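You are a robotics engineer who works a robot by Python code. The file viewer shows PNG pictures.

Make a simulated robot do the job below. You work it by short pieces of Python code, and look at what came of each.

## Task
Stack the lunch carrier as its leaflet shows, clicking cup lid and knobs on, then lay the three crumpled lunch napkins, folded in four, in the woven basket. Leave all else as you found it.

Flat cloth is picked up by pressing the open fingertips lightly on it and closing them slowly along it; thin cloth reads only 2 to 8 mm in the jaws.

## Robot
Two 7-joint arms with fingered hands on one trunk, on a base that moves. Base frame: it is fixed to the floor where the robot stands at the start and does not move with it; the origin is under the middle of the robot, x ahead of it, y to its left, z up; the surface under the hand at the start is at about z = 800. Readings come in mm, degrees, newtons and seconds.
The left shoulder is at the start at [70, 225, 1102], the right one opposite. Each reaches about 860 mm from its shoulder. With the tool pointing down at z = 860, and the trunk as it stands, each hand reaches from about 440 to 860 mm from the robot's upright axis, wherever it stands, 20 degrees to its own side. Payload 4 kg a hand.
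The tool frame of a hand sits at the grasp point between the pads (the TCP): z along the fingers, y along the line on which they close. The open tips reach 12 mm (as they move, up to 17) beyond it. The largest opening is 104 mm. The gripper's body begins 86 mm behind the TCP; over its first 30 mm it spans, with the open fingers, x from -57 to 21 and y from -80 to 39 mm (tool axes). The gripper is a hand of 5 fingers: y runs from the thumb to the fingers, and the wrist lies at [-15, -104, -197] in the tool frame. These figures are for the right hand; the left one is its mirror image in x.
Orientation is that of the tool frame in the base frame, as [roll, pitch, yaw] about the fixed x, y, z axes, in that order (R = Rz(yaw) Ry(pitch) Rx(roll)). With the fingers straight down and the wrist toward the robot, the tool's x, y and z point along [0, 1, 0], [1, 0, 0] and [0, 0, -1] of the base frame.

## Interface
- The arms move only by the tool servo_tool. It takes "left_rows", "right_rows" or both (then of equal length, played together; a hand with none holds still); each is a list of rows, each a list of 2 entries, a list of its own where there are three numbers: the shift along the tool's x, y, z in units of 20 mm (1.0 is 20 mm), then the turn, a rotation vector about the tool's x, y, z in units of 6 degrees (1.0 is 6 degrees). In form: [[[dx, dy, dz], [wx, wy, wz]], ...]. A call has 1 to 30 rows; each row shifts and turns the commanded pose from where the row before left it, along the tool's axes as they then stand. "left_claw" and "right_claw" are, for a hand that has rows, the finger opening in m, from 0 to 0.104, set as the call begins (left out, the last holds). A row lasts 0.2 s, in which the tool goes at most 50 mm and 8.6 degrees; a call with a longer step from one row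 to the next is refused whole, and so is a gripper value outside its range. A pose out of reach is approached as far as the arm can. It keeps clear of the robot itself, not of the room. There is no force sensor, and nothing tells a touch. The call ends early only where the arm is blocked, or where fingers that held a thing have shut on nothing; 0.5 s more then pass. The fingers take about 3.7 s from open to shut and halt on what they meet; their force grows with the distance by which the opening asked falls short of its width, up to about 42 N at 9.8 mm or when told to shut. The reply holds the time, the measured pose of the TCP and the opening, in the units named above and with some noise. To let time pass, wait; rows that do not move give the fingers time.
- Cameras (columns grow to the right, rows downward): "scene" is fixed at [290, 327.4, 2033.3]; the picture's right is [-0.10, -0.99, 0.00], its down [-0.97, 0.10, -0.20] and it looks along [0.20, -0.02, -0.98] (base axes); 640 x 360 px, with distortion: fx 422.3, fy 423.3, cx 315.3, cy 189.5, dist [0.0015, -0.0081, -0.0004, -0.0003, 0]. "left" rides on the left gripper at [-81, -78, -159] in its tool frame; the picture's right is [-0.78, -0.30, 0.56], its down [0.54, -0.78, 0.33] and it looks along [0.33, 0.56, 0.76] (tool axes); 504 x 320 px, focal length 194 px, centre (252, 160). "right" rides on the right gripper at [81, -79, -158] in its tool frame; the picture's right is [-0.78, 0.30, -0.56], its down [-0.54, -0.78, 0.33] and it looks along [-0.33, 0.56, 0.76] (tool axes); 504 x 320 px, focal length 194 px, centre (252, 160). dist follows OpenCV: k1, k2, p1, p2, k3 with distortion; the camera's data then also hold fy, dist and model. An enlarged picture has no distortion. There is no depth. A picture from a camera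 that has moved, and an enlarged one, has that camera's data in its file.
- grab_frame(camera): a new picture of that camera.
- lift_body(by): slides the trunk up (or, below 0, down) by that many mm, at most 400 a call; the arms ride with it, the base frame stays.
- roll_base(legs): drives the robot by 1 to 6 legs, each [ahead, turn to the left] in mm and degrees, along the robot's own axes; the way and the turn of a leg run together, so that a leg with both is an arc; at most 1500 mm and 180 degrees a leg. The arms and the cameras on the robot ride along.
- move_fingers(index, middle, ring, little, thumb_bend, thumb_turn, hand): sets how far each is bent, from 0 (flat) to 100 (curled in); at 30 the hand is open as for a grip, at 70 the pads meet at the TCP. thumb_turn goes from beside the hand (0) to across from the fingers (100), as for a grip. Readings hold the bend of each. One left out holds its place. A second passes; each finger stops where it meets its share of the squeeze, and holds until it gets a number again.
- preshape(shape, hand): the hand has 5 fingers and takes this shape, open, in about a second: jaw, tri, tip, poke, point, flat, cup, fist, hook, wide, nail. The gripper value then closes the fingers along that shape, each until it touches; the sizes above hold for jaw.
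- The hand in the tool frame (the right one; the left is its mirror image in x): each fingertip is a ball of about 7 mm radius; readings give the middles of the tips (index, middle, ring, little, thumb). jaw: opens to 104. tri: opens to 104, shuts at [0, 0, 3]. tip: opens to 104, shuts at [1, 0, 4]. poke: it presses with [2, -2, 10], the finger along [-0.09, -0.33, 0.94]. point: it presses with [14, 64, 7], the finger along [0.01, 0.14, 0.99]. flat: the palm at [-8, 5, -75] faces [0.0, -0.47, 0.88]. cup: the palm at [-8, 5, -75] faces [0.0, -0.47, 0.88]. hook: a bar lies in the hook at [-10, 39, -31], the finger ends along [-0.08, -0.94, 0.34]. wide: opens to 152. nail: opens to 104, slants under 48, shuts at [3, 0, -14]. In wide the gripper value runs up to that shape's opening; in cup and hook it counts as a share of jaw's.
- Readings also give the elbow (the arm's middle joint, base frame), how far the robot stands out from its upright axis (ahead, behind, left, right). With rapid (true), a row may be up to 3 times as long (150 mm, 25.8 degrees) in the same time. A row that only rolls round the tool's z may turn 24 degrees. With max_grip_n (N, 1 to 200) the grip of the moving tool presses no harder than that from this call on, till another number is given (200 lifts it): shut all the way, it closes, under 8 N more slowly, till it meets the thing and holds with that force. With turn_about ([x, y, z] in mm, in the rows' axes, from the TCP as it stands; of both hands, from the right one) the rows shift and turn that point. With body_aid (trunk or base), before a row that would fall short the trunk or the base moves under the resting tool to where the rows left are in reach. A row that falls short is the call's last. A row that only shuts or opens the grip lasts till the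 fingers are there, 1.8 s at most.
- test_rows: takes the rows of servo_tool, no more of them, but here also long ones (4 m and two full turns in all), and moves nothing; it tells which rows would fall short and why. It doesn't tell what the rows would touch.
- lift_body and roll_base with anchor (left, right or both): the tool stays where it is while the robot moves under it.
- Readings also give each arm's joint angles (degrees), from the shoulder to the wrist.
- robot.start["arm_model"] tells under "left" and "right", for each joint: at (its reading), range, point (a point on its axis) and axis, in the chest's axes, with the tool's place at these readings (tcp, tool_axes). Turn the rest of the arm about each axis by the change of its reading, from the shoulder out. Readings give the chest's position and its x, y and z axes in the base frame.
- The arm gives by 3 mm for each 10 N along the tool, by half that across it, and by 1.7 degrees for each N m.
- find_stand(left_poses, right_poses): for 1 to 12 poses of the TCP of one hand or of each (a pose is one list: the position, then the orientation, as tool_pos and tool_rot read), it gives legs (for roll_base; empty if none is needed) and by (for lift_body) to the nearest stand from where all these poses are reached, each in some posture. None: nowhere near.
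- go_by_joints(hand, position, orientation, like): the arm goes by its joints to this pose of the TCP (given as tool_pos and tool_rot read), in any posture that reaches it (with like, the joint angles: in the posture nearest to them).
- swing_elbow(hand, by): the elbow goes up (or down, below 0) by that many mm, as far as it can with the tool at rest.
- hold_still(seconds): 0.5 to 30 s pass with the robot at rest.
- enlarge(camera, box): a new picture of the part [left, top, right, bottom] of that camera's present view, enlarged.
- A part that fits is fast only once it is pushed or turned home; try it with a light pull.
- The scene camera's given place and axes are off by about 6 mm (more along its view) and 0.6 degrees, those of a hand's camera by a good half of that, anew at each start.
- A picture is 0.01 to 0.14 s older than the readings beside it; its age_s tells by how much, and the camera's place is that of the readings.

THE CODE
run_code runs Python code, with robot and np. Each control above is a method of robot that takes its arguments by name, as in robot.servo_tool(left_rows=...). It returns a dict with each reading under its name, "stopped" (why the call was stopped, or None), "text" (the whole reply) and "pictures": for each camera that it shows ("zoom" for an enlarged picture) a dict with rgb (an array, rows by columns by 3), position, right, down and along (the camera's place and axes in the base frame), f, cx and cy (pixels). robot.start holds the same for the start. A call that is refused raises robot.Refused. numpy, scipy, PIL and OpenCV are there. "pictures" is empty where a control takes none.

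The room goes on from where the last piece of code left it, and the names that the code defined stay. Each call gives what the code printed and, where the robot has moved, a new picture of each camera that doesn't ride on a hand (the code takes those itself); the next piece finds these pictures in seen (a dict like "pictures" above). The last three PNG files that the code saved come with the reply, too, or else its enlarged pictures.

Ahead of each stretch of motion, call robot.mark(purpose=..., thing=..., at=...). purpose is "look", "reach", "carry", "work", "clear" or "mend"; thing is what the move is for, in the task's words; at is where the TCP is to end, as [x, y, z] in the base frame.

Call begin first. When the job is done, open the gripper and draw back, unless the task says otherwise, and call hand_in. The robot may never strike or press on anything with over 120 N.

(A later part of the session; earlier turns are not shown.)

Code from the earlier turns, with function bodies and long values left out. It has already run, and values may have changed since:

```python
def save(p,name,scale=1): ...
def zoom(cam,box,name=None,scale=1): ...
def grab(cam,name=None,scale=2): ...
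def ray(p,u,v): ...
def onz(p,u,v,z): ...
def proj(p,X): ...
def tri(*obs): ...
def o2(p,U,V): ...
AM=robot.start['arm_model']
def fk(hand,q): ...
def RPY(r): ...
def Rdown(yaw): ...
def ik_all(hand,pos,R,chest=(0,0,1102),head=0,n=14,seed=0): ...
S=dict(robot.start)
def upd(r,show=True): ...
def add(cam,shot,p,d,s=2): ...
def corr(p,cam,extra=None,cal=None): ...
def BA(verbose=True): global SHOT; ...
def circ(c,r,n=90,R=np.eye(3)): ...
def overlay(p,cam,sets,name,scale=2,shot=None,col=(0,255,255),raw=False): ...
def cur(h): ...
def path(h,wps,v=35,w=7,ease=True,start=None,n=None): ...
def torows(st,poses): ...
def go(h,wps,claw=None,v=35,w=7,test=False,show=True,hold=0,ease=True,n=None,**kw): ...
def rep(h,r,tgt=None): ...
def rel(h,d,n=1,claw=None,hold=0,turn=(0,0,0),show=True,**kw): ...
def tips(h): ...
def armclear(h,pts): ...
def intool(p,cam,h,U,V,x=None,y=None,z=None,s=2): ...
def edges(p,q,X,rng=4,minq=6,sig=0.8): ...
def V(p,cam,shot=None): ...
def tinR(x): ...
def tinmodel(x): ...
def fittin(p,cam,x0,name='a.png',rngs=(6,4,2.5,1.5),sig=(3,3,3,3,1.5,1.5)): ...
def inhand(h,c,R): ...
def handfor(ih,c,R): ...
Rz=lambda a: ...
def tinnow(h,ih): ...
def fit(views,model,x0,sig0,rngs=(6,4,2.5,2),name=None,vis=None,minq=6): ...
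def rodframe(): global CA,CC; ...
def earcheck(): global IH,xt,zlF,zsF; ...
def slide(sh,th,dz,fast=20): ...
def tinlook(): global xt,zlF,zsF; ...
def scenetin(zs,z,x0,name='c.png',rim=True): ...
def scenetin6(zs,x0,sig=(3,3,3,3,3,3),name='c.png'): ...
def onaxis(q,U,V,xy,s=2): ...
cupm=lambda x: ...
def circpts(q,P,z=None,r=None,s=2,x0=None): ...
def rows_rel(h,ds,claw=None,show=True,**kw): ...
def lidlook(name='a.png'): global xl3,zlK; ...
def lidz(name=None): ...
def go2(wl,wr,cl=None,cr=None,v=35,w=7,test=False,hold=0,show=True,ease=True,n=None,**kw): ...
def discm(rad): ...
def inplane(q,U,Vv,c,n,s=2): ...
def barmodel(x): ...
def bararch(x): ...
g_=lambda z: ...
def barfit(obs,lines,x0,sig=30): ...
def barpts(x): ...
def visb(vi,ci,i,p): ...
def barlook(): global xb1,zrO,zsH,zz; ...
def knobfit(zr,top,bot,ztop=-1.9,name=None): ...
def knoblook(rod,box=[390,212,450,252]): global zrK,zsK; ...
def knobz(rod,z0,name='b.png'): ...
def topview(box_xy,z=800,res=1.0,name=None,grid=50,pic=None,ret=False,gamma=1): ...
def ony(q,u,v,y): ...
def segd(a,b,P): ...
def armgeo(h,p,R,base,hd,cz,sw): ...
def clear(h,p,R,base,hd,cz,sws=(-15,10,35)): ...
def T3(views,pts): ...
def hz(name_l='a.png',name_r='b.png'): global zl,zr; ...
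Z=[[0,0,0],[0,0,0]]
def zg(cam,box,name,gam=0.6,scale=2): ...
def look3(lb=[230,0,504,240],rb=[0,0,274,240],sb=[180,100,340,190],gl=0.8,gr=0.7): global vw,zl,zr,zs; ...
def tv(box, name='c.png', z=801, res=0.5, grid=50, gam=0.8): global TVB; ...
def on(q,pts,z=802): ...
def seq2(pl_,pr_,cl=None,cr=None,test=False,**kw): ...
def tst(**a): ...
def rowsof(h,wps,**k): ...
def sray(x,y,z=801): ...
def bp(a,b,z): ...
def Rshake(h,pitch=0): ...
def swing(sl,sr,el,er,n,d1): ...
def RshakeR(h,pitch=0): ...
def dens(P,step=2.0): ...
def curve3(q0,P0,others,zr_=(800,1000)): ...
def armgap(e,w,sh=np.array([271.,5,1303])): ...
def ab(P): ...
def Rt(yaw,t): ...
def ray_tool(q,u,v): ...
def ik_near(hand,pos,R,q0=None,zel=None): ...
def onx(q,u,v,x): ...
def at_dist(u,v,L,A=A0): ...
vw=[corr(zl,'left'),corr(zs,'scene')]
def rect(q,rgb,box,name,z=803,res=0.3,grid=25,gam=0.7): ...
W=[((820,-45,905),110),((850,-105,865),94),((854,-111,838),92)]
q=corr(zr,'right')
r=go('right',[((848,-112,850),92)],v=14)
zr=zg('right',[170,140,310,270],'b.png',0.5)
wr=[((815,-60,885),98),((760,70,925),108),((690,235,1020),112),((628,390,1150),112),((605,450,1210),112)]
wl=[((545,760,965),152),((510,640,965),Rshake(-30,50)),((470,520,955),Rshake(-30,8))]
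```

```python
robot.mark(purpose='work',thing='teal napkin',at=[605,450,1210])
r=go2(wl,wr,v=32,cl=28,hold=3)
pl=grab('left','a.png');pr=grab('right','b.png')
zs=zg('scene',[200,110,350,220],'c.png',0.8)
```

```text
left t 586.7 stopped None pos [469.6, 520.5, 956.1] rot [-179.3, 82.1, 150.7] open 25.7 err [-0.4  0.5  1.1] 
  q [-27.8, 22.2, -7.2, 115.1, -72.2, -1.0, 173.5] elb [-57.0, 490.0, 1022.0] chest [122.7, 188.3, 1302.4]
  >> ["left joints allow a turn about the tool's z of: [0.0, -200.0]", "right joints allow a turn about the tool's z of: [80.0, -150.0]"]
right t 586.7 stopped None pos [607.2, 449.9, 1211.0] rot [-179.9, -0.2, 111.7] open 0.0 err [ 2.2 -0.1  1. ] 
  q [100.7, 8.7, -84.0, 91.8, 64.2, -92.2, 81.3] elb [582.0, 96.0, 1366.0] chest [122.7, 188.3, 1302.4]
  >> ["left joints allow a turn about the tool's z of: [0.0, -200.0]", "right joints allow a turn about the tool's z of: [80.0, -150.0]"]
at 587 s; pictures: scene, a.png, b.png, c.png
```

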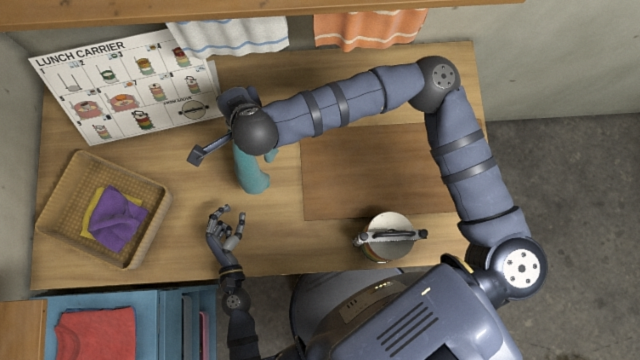

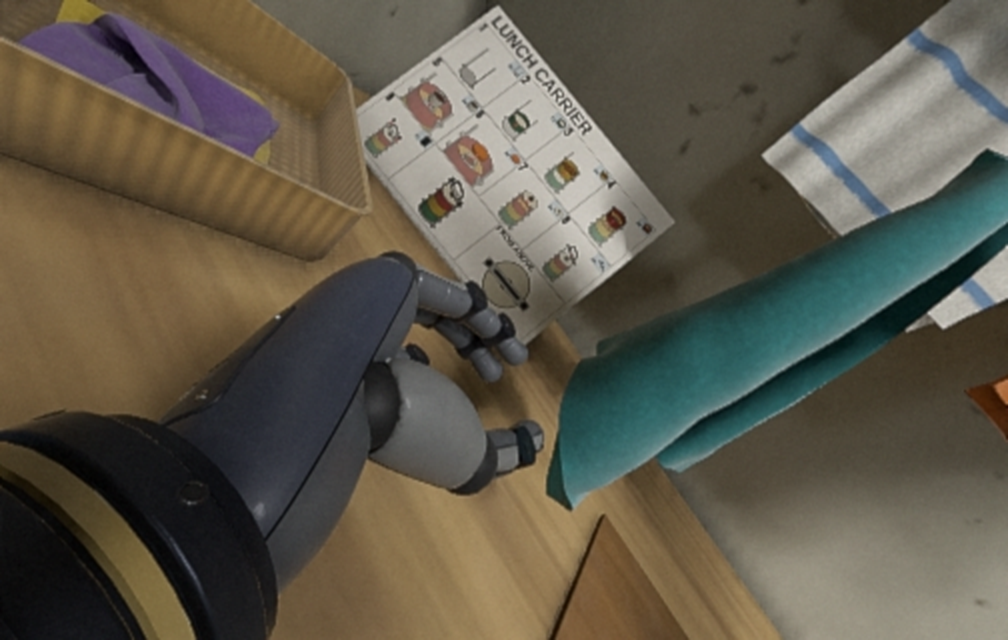

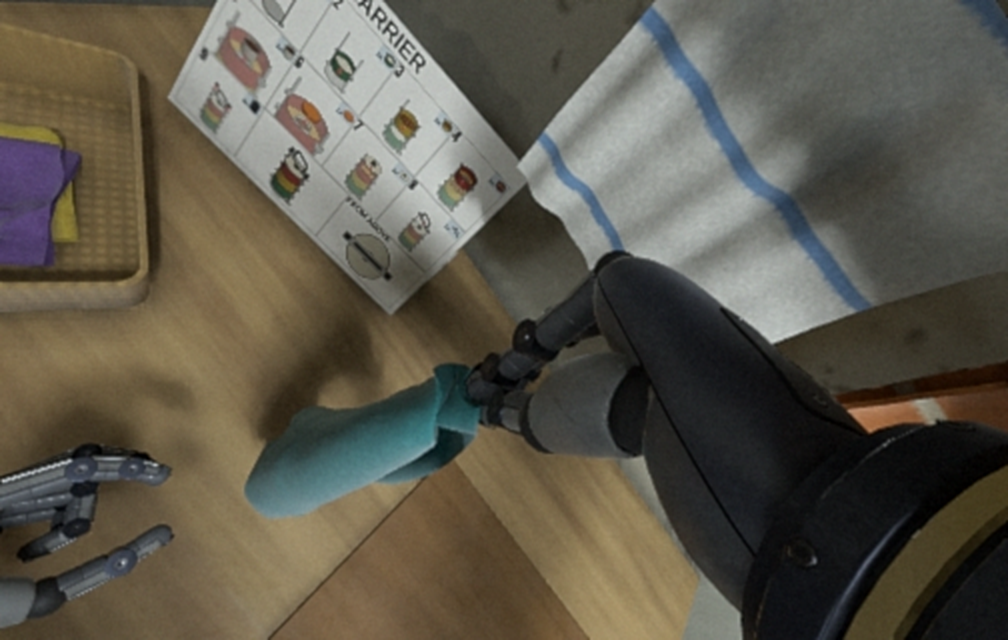

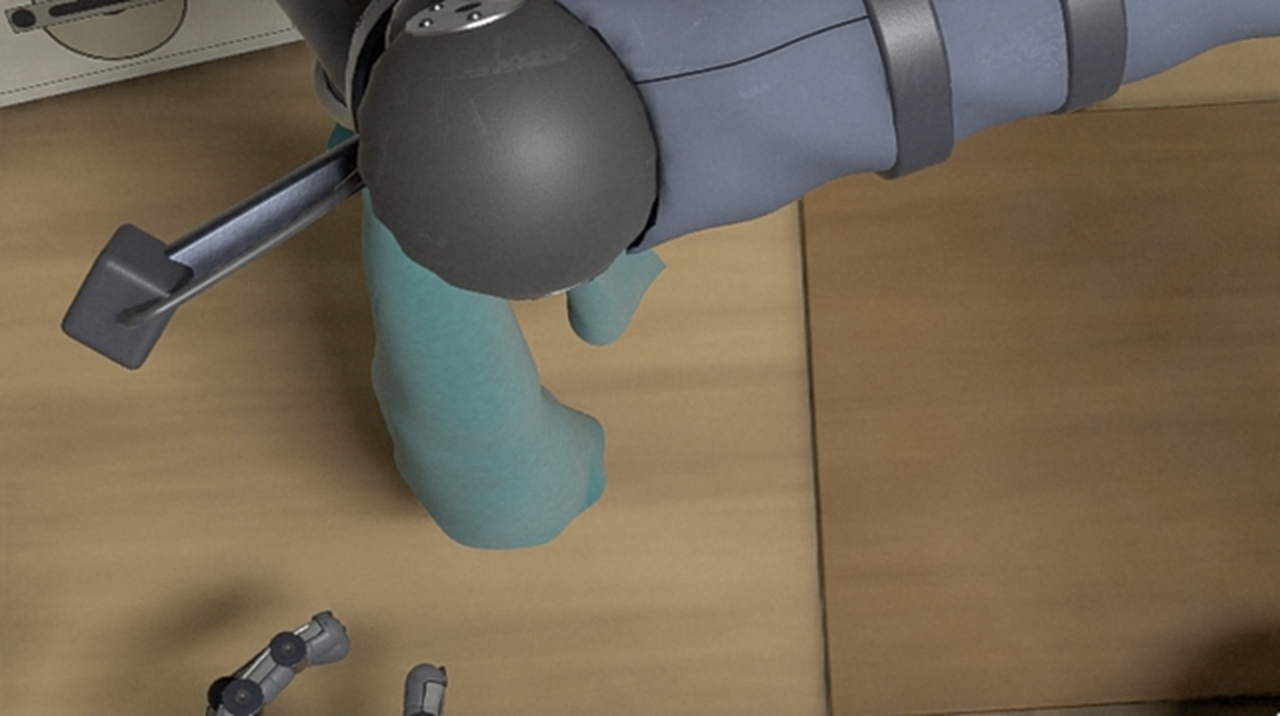

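```python
tv([380,700,740,1060],'c.png',z=812,res=0.4,gam=0.6)
zl=zg('left',[255,130,420,275],'a.png',0.55)
zr=zg('right',[110,170,260,270],'b.png',0.55)
```

```text
tv: x=700-0.4*row, y=1060-0.4*col
at 589 s; pictures: c.png, a.png, b.png
```

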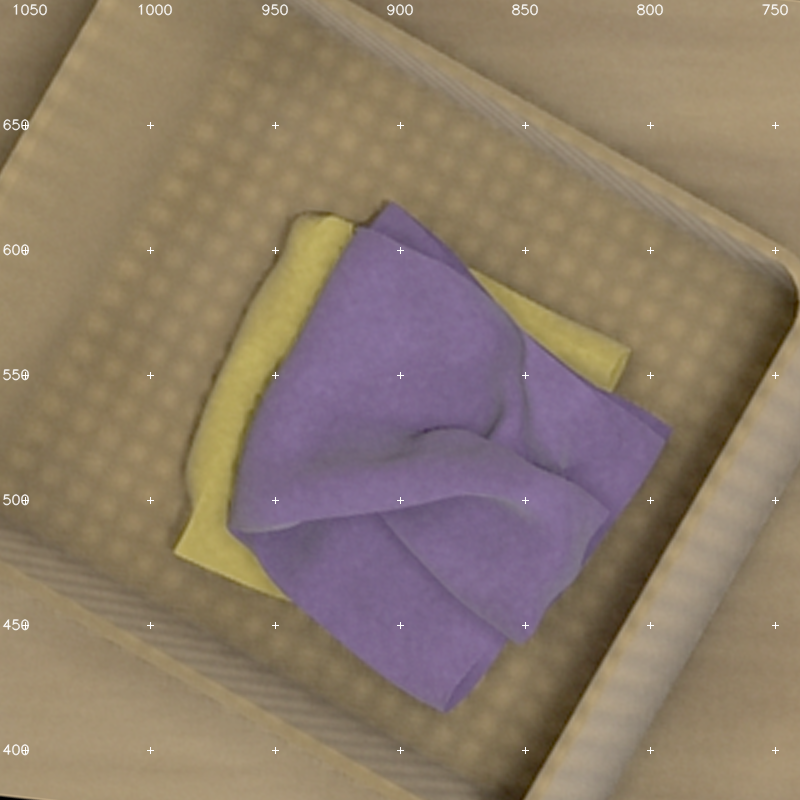

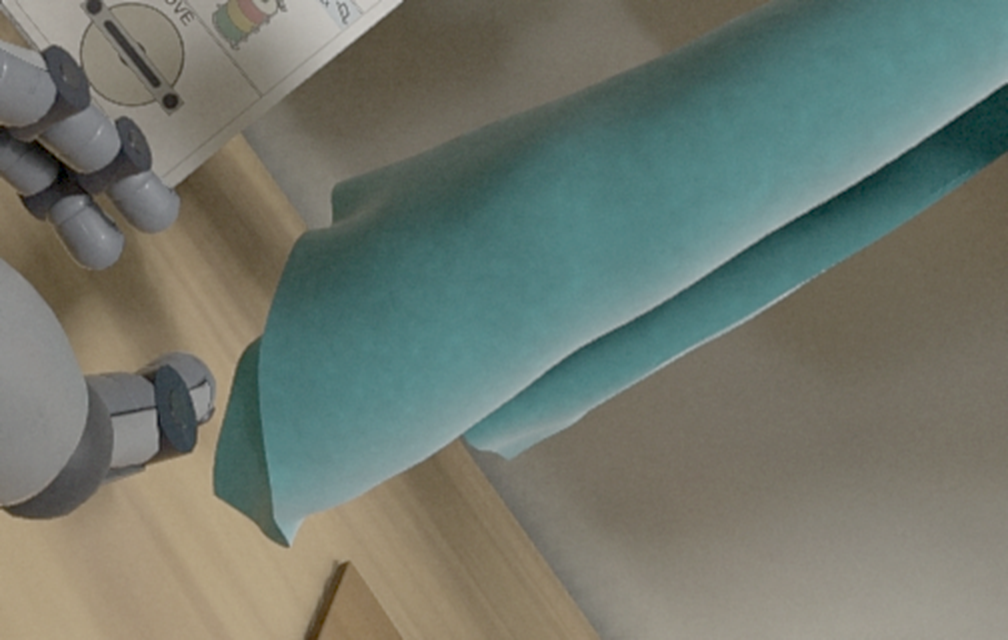

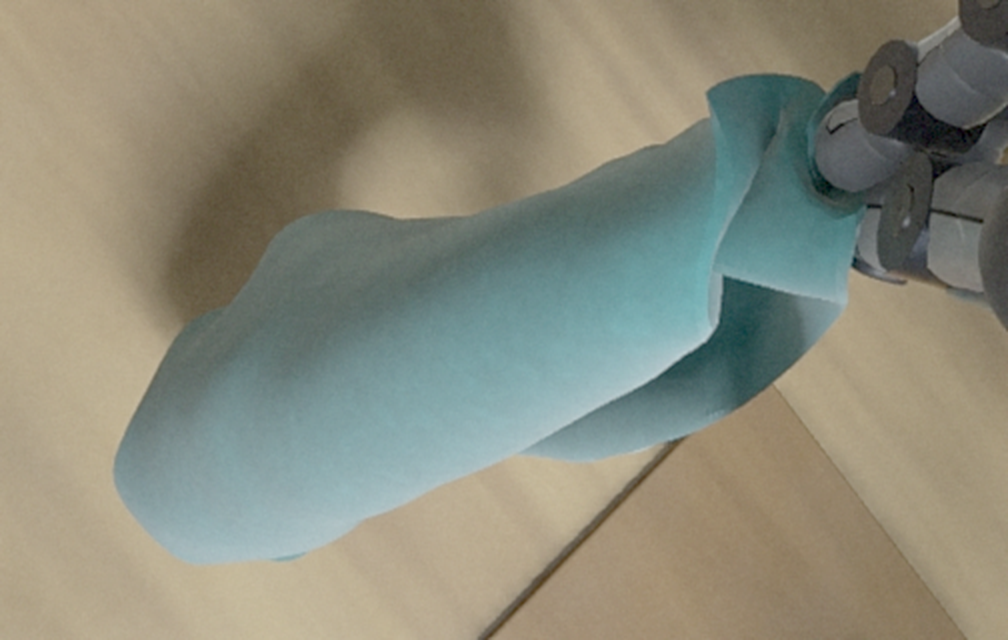

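```python
print(cur('left'), cur('right'))
grab('scene','a.png'); grab('left','b.png'); grab('right','c.png')
```

```text
(array([469.6, 520.5, 956.1]), array([[-0.1,  0.5,  0.9],
       [ 0.1,  0.9, -0.5],
       [-1. , -0. , -0.1]])) (array([ 607.2,  449.9, 1211. ]), array([[-0.4,  0.9, -0. ],
       [ 0.9,  0.4,  0. ],
       [ 0. , -0. , -1. ]]))
at 589 s; pictures: a.png, b.png, c.png
```

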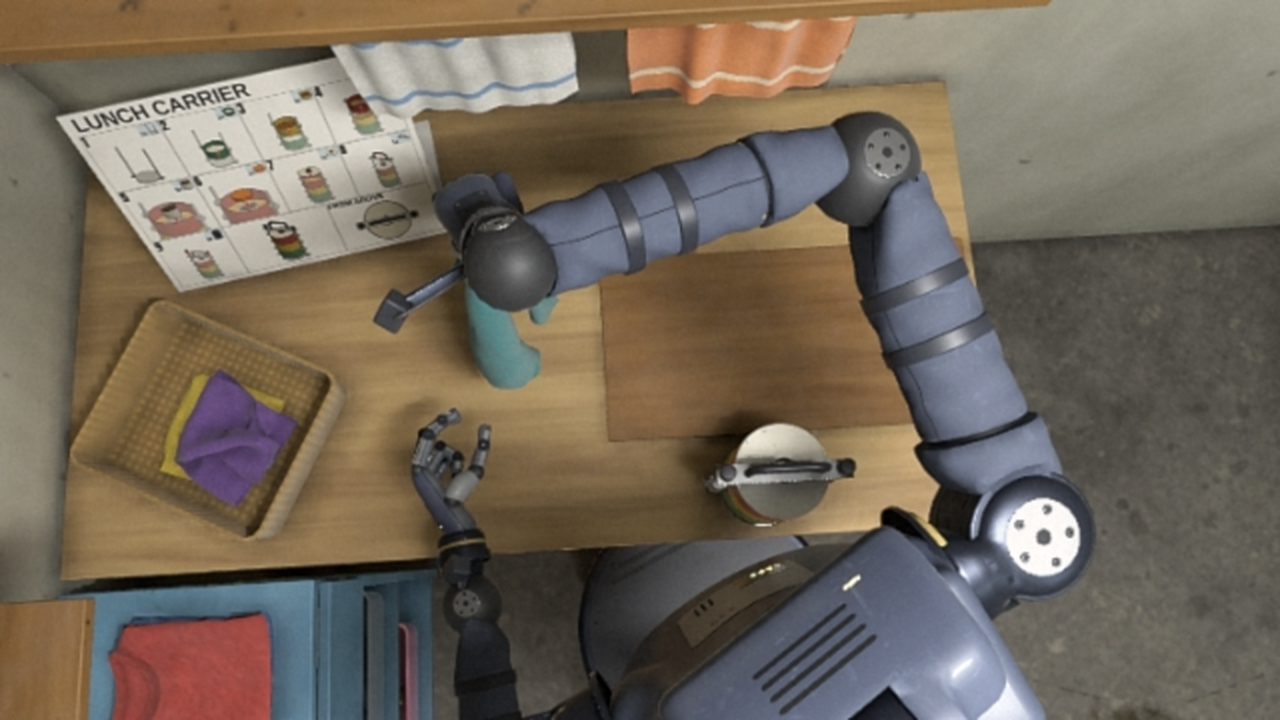

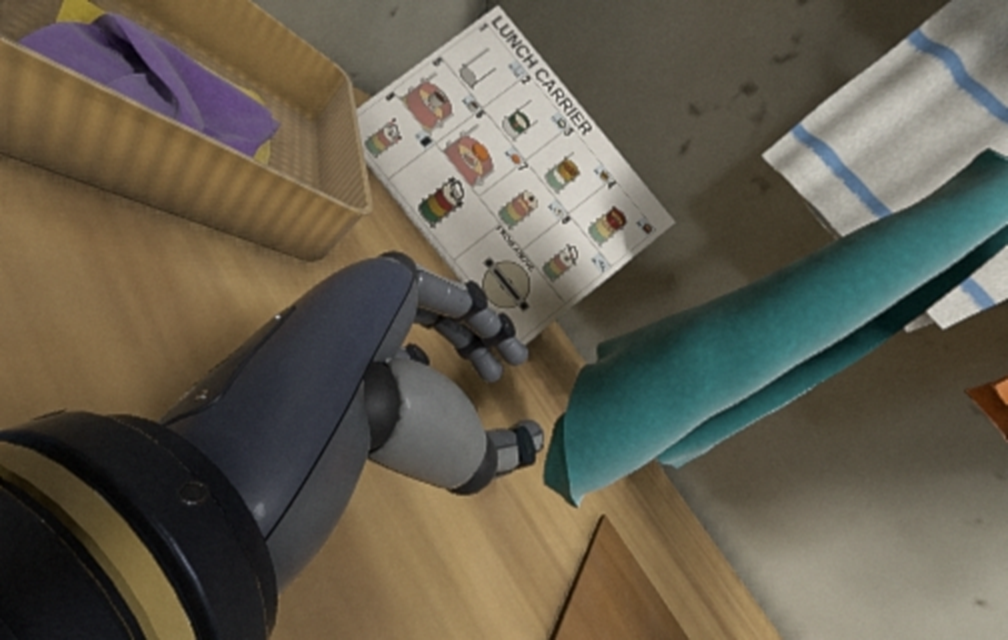

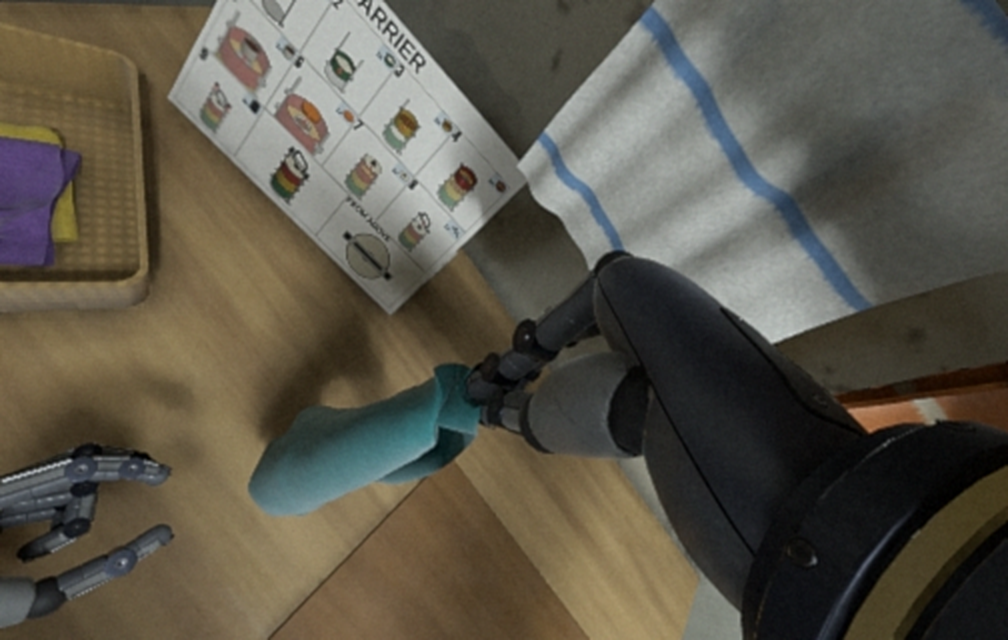

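```python
look3([255,130,420,275],[110,160,260,275],[215,120,315,210],0.7,0.7)
for q in vw: print(q['rgb'].shape if 'rgb' in q else None, np.round(q['position']),q['f'])
```

```text
(320, 504, 3) [ 304.  527. 1058.] 427.5
(320, 504, 3) [ 507.  497. 1369.] 539.0
(358, 640, 3) [ 286.  330. 2031.] 1685.0
at 589 s; pictures: a.png, b.png, c.png
```

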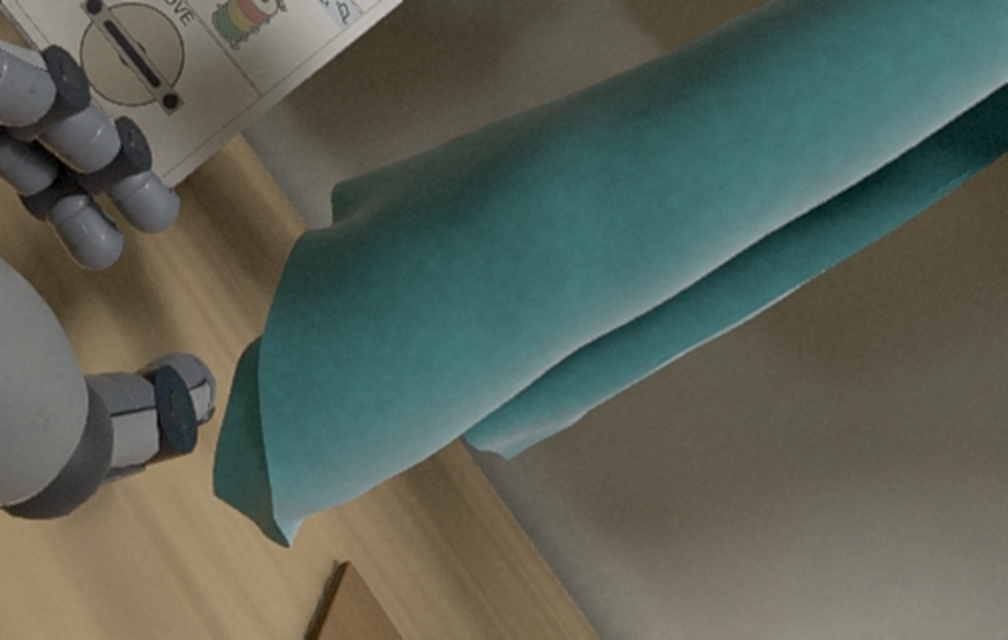

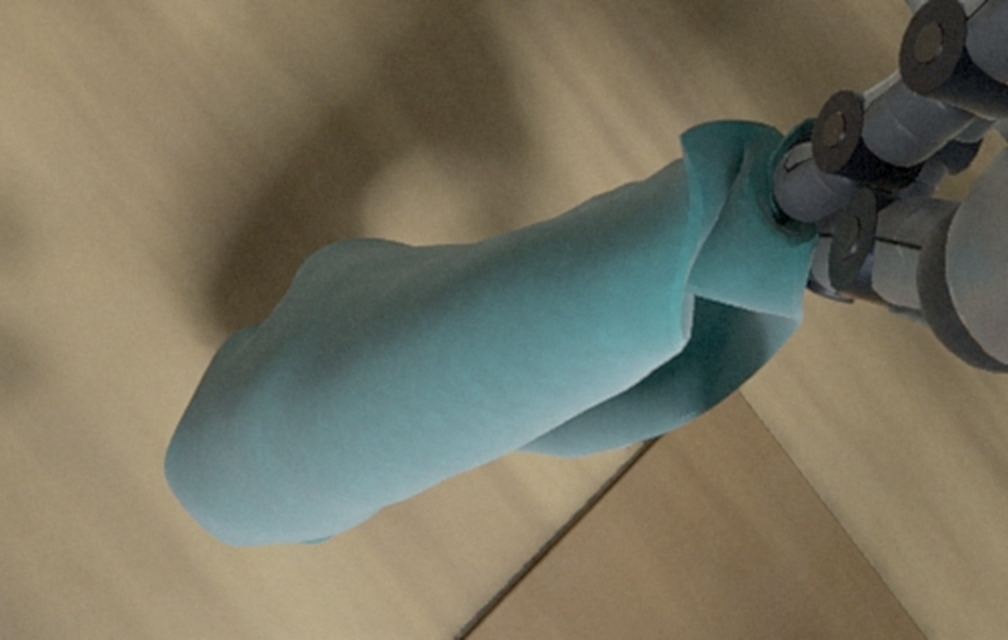

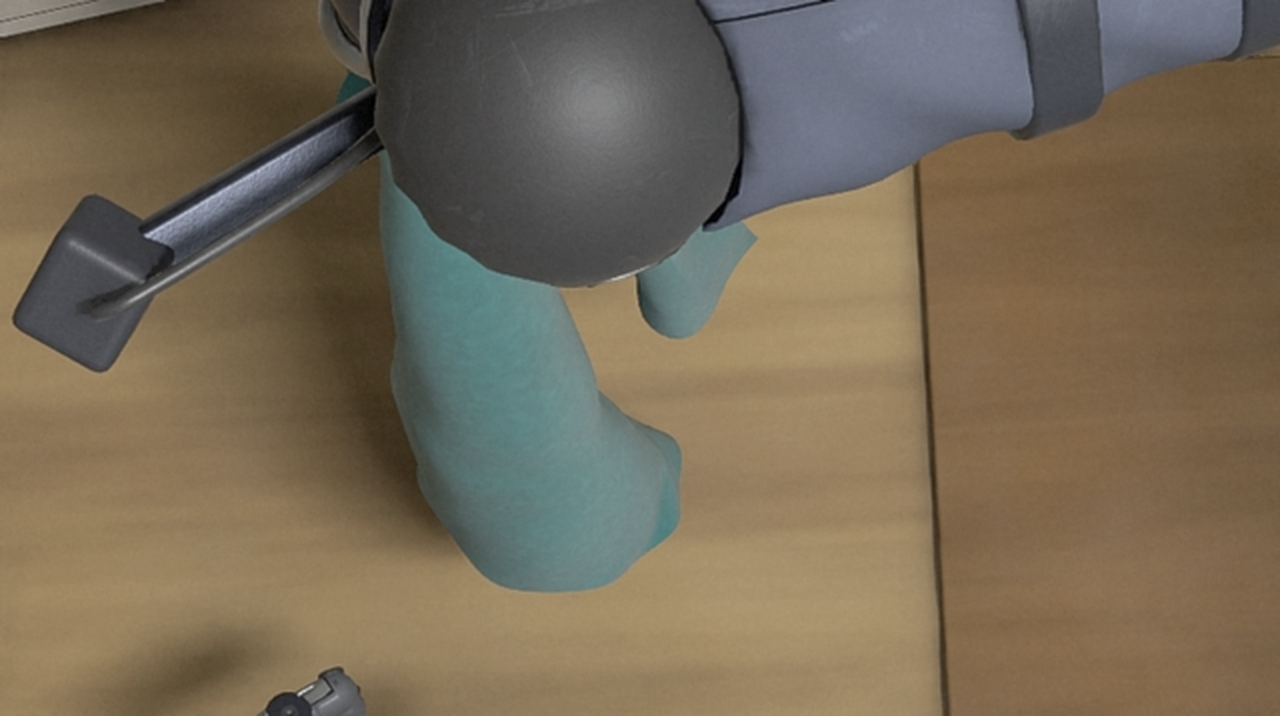

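```python
for n,p in dict(side=[(508,459),None,(757,238)],side2=[(467,437),None,(680,338)],bot=[(290,547),None,(678,525)],bot2=[(215,493),None,(678,525)],bot3=[(290,547),None,(678,440)],bot4=[(215,493),None,(678,440)],l1=[(333,187),(325,245),None],l2=[(303,236),(235,335),None],l3=[(290,547),(240,545),None],l4=[(290,547),(240,545),(560,590)]).items():
    print(n,T3(vw,p))
for z in (900,920,940,960,980,1000):
    X=onz(vw[2],757/2,238/2,z); print(z,np.round(X), np.round(np.ravel(proj(vw[0],X))[:2]*2), np.round(np.ravel(proj(vw[1],X))[:2]*2))
zg('left',[330,40,504,200],'a.png',0.6)
zg('right',[195,165,265,235],'b.png',0.6)
```

```text
side (array([624.9, 386.7, 949.3]), [0.3, 0.3])
side2 (array([591.5, 414.2, 954. ]), [0.64, 0.64])
bot (array([540.5, 425.8, 903.9]), [0.51, 0.51])
bot2 (array([550.1, 437. , 880.8]), [10.64, 10.64])
bot3 (array([571.2, 419.2, 886.9]), [5.61, 5.61])
bot4 (array([583.7, 431.4, 859.4]), [5.61, 5.61])
l1 (array([588.9, 507.9, 969.3]), [0.69, 0.69])
l2 (array([554.2, 502.9, 963.3]), [0.47, 0.47])
l3 (array([518.9, 442.3, 919.1]), [6.29, 6.29])
l4 (array([515.7, 451. , 926.7]), [13.26, 5.43, 13.51])
900 [640. 389. 900.] [399. 484.] [596. 405.]
920 [634. 388. 920.] [440. 475.] [604. 416.]
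940 [628. 387. 940.] [486. 465.] [613. 429.]
960 [621. 386. 960.] [536. 455.] [622. 443.]
980 [615. 385. 980.] [591. 443.] [633. 458.]
1000 [ 609.  384. 1000.] [651. 431.] [644. 474.]
at 589 s; pictures: a.png, b.png
```

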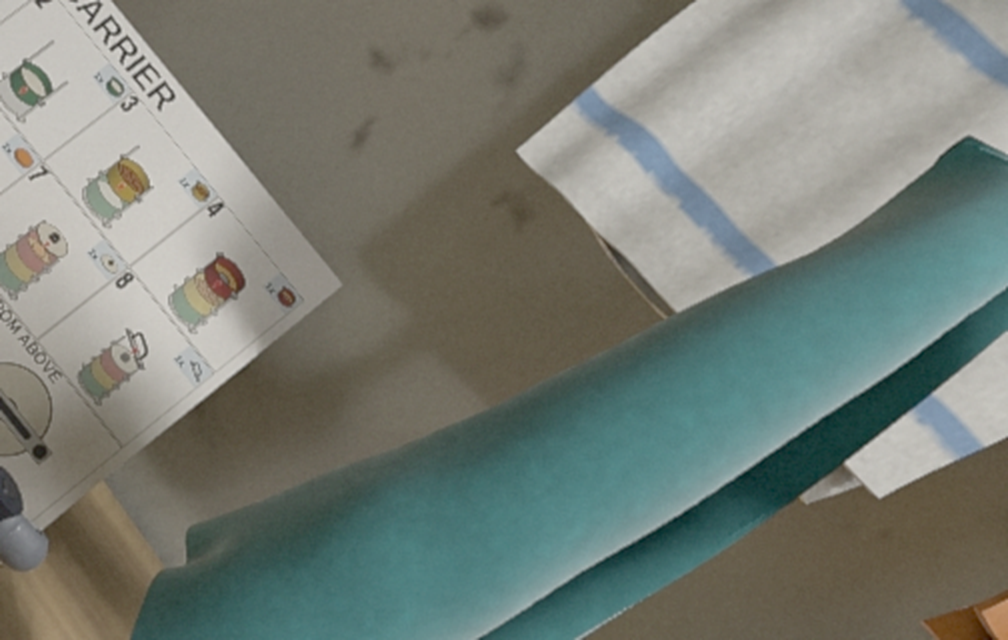

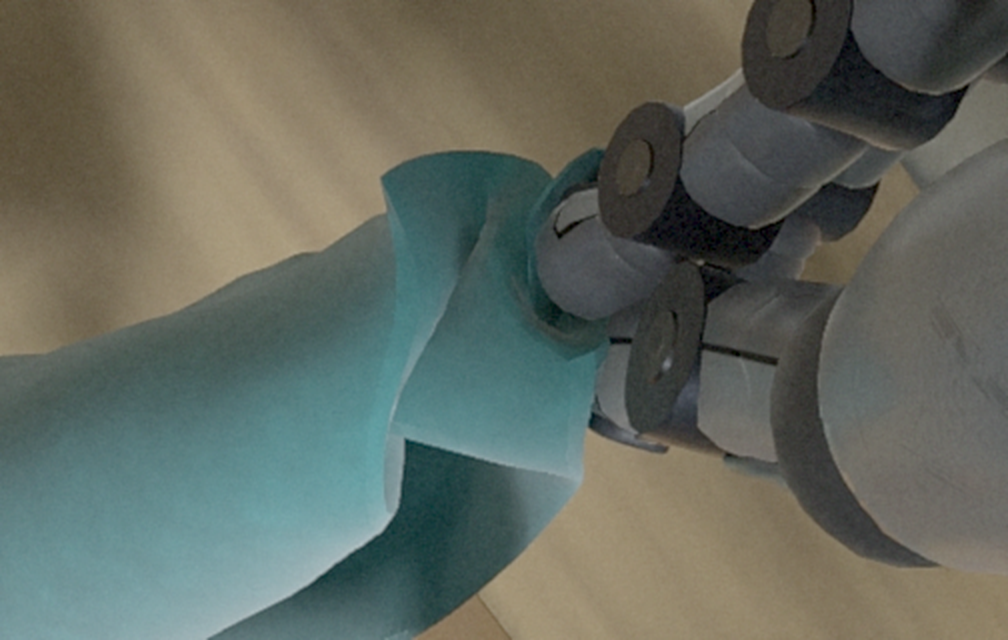

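```python
for h in ('left','right'): print(h,AM[h]['range'],S[h+'_joint angles'],S[h+'_elbow'])
print('right')
for pos,R in [((505,400,1195),Rt(260,0)),((540,400,1195),Rt(260,0)),((505,400,1195),Rt(245,0)),((620,380,1118),Rt(255,-28)),((620,380,1118),Rt(255,28)),((706,385,1102),Rt(255,28)),((706,385,1102),Rt(240,28)),((528,385,950),Rt(250,25)),((678,385,824),Rt(205,10)),((678,385,824),Rt(225,15))]:
    print(pos,np.round(R[:,2],2),ik_near('right',pos,R,zel=1250 if pos[2]>1000 else 1150))
print('left')
for hd,p in [(-60,8),(-60,25),(-60,40),(-45,8),(-45,25),(-70,25)]:
    for zel in (980,1040):
        print(hd,p,zel,ik_near('left',(530,451,945),Rshake(hd,p),zel=zel))
```

```text
left [[-66.0, 170.0], [-23.0, 147.0], [-147.0, 147.0], [2.0, 144.0], [-164.0, 164.0], [-115.0, 115.0], [-172.0, 172.0]] [-27.8, 22.2, -7.2, 115.1, -72.2, -1.0, 173.5] [-57.0, 490.0, 1022.0]
right [[-66.0, 170.0], [-23.0, 147.0], [-147.0, 147.0], [2.0, 144.0], [-164.0, 164.0], [-115.0, 115.0], [-172.0, 172.0]] [100.7, 8.7, -84.0, 91.8, 64.2, -92.2, 81.3] [582.0, 96.0, 1366.0]
right
(505, 400, 1195) [-0.  0. -1.] (np.float64(0.0), array([  79.,    4.,  -56.,   77.,  109., -109.,  -67.]), array([ 576.,  123., 1250.]), array([ 610.,  397., 1392.]))
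(540, 400, 1195) [-0.  0. -1.] (np.float64(0.0), array([  79.,    2.,  -53.,   69.,  105., -114.,  -73.]), array([ 573.,  130., 1250.]), array([ 645.,  397., 1392.]))
(505, 400, 1195) [-0.  0. -1.] (np.float64(0.0), array([ 79.,   9., -58.,  84., 108., -99., -54.]), array([ 585.,   94., 1250.]), array([ 606.,  370., 1392.]))
(620, 380, 1118) [ 0.5 -0.1 -0.9] (np.float64(0.0), array([  79.,    8.,  -67.,   77.,   83., -106.,  -76.]), array([ 583.,  100., 1250.]), array([ 624.,  395., 1341.]))
(620, 380, 1118) [-0.5  0.1 -0.9] (np.float64(2.3), array([  81.,    2.,  -75.,   27.,  135., -115., -105.]), array([ 572.,  135., 1257.]), array([ 800.,  345., 1243.]))
(706, 385, 1102) [-0.5  0.1 -0.9] (np.float64(60.5), array([  87.,   -1., -112.,   12.,  164., -115., -119.]), array([ 566.,  152., 1276.]), array([ 831.,  311., 1242.]))
(706, 385, 1102) [-0.4  0.2 -0.9] (np.float64(29.9), array([  85.,   -1., -106.,    6.,  164., -111., -112.]), array([ 565.,  152., 1266.]), array([ 843.,  286., 1234.]))
(528, 385, 950) [-0.4  0.1 -0.9] (np.float64(0.0), array([  61.,   11.,  -77.,   55.,  125.,  -89., -102.]), array([ 557.,   70., 1150.]), array([ 700.,  338., 1085.]))
(678, 385, 824) [-0.1  0.2 -1. ] (np.float64(0.0), array([ 63.,  10., -97.,  34., 139., -54., -98.]), array([ 556.,   76., 1150.]), array([ 750.,  267., 1000.]))
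(678, 385, 824) [-0.2  0.2 -1. ] (np.float64(26.6), array([  63.,   -2., -100.,    7.,  146.,  -79., -120.]), array([ 528.,  144., 1147.]), array([ 769.,  275., 1002.]))
left
-60 8 980 (np.float64(4.3), array([ -7.,  27., -18.,  99., -66.,  24., 172.]), array([  35.,  552., 1006.]), array([341., 570., 953.]))
-60 8 1040 (np.float64(0.0), array([ -0.,  39., -33., 100., -32.,  13., 148.]), array([  45.,  615., 1040.]), array([341., 570., 958.]))
-60 25 980 (np.float64(0.0), array([ -9.,  12.,  -2., 110.,  61., -46.,  21.]), array([ 51., 472., 980.]), array([ 347.,  559., 1015.]))
-60 25 1040 (np.float64(0.0), array([ -1.,  39., -28., 110.,  56., -20.,  50.]), array([  42.,  614., 1040.]), array([ 347.,  559., 1015.]))
-60 40 980 (np.float64(0.0), array([ -6.,  13.,  -7., 117.,  39., -55.,  34.]), array([ 64., 484., 980.]), array([ 359.,  538., 1060.]))
-60 40 1040 (np.float64(0.0), array([  3.,  39., -30., 117.,  32., -38.,  66.]), array([  60.,  619., 1040.]), array([ 359.,  538., 1060.]))
-45 8 980 (np.float64(3.7), array([-12.,  25., -21., 106., -69.,   4., 172.]), array([  11.,  531., 1004.]), array([317., 517., 953.]))
-45 8 1040 (np.float64(3.6), array([-10.,  31., -27., 107., -64.,  -2., 172.]), array([  15.,  564., 1017.]), array([317., 517., 962.]))
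-45 25 980 (np.float64(0.0), array([-16.,   3.,  -2., 116.,  40., -38.,  34.]), array([ 33., 410., 980.]), array([ 325.,  508., 1015.]))
-45 25 1040 (np.float64(0.0), array([ -3.,  39., -36., 116., -10., -24., 117.]), array([  33.,  611., 1040.]), array([ 325.,  508., 1015.]))
-70 25 980 (np.float64(21.8), array([ 13.,  48., -45., 100., -58.,  14., 172.]), array([  77.,  665., 1079.]), array([367., 595., 991.]))
-70 25 1040 (np.float64(12.6), array([ 19.,  52., -54., 102., -54.,   9., 172.]), array([  88.,  685., 1101.]), array([ 368.,  593., 1001.]))
at 589 s; pictures: none, as the robot has not moved
```

```python
wl=[((488,530,955),Rshake(-56,16))]
wr=[((552,412,1205),185),((510,400,1198),258)]
go2(wl,wr,test=True,w=7)
```

```text
every row is in reach
left fingertips at the last pose, as now bent (base frame): [[509.0, 537.0, 961.0], [507.0, 541.0, 945.0], [449.0, 576.0, 946.0], [443.0, 583.0, 936.0], [472.0, 515.0, 954.0]]
right fingertips at the last pose, as now bent (base frame): [[506.0, 392.0, 1194.0], [507.0, 407.0, 1193.0], [519.0, 424.0, 1264.0], [523.0, 435.0, 1267.0], [517.0, 401.0, 1194.0]]
at 589 s; pictures: scene
```

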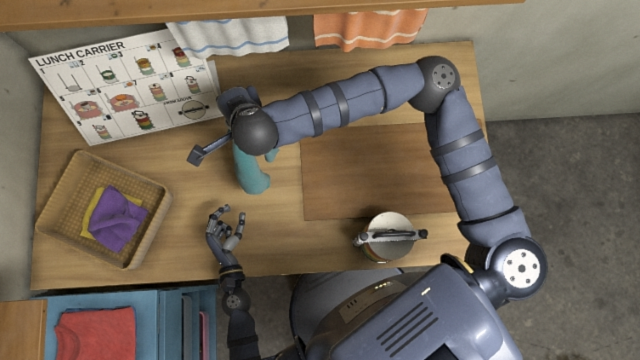

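```python
robot.mark(purpose='reach',thing='teal napkin, second corner',at=[488,530,955])
go2(wl,wr,w=7,hold=2)
print(S['left_joint angles'],S['left_elbow'],S['right_joint angles'],S['right_elbow'])
look3([230,60,504,260],[60,130,280,290],[200,130,340,230],0.7,0.7)
```

```text
left t 593.9 stopped None pos [488.2, 530.9, 954.0] rot [-179.3, 74.0, 124.8] open 25.7 err [ 0.2  0.9 -1. ] 
  q [-8.0, 52.6, -25.0, 106.5, -32.6, 10.3, 153.2] elb [-1.0, 658.0, 1093.0] chest [122.8, 188.8, 1300.2]
  >> ["left joints allow a turn about the tool's z of: [340.0, -60.0]", "right joints allow a turn about the tool's z of: [250.0, -90.0]"]
right t 593.9 stopped None pos [510.1, 400.2, 1197.9] rot [179.8, -0.3, -101.9] open 0.0 err [ 0.1  0.2 -0.1] 
  q [88.2, 8.2, -69.8, 76.3, 120.4, -99.2, -70.4] elb [587.0, 100.0, 1297.0] chest [122.8, 188.8, 1300.2]
  >> ["left joints allow a turn about the tool's z of: [340.0, -60.0]", "right joints allow a turn about the tool's z of: [250.0, -90.0]"]
[-8.0, 52.6, -25.0, 106.5, -32.6, 10.3, 153.2] [-1.0, 658.0, 1093.0] [88.2, 8.2, -69.8, 76.3, 120.4, -99.2, -70.4] [587.0, 100.0, 1297.0]
at 594 s; pictures: scene, a.png, b.png, c.png
```

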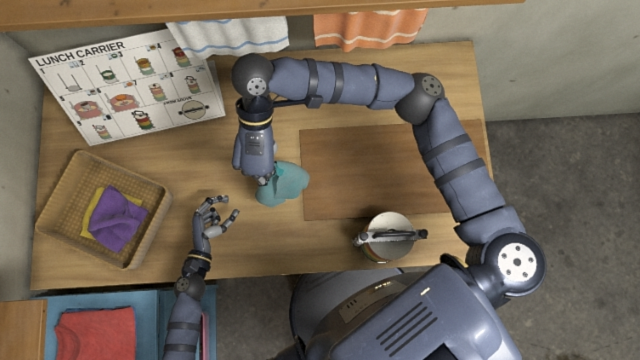

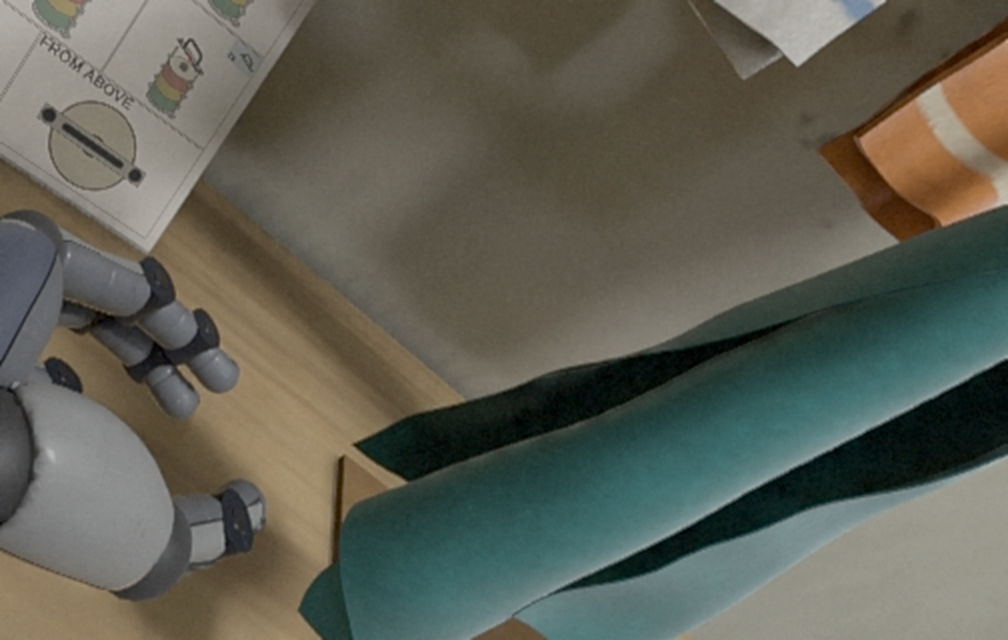

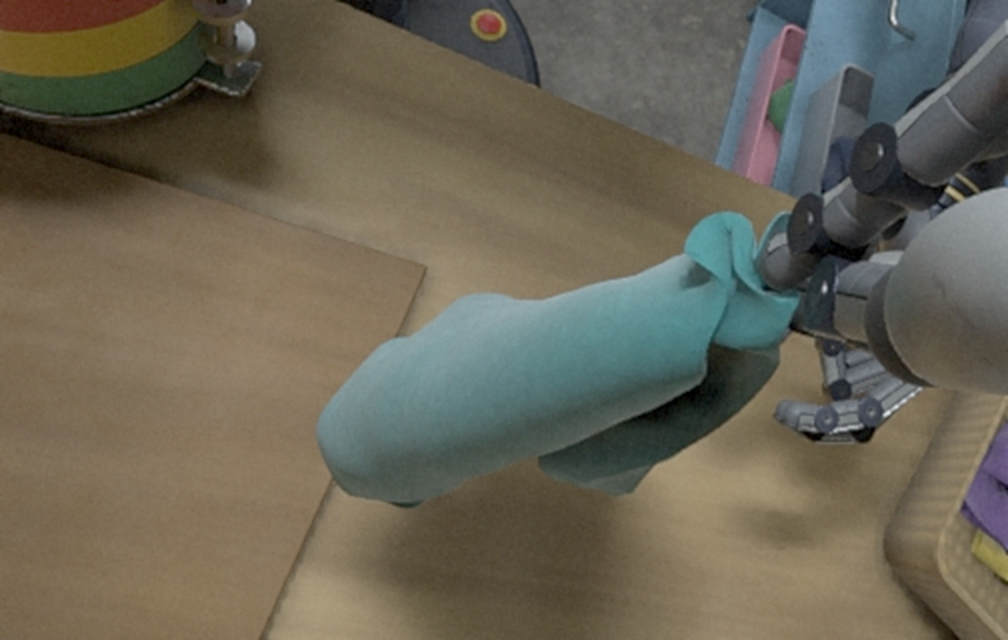

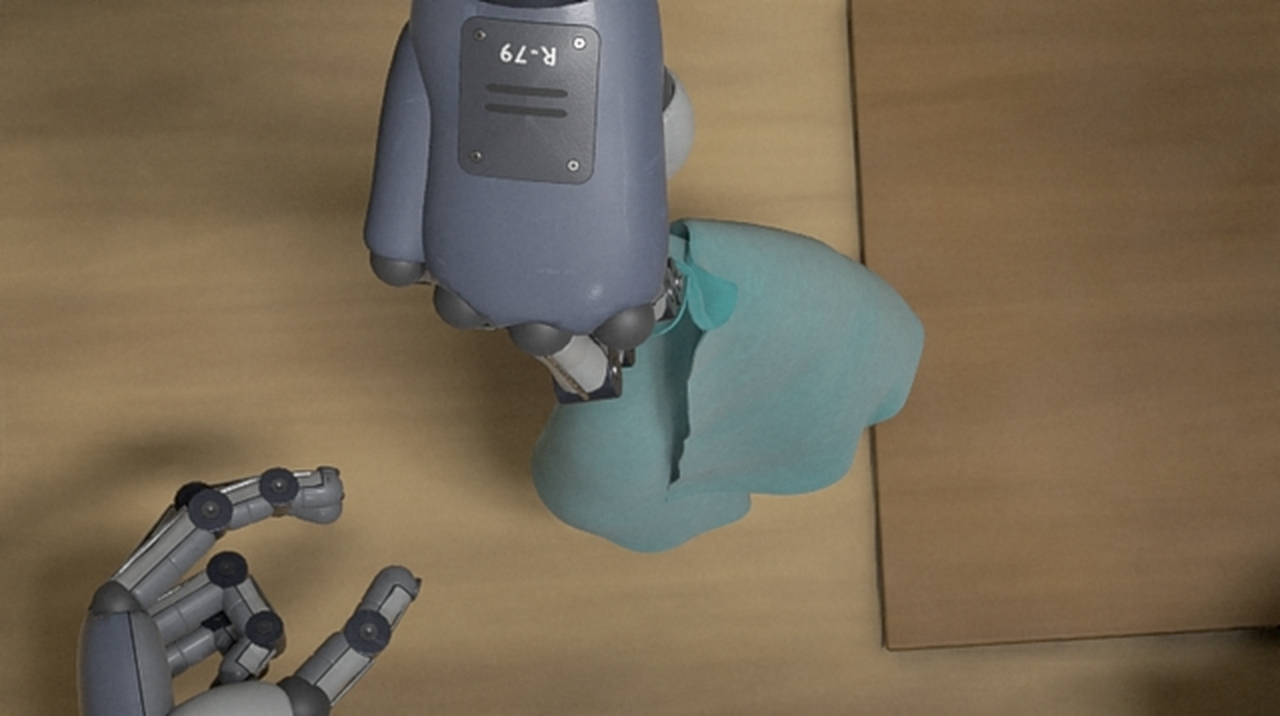

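```python
for n,p in dict(A=[(355,443),(632,492),None],B=[(513,615),None,(668,485)],hemA=[(408,480),(590,487),None]).items():
    X=T3(vw,p);print(n,X,np.linalg.norm(X[0]-cur('right')[0]))
look3([270,150,420,290],[150,215,240,285],[235,150,320,215],0.5,0.55)
```

```text
A (array([555.8, 456.6, 941.6]), [4.43, 4.43]) 266.3815684314514
B (array([490.5, 410.1, 968. ]), [4.14, 4.14]) 230.9462708077358
hemA (array([553.9, 431.3, 946.2]), [7.8, 7.8]) 257.36849068990557
at 594 s; pictures: a.png, b.png, c.png
```

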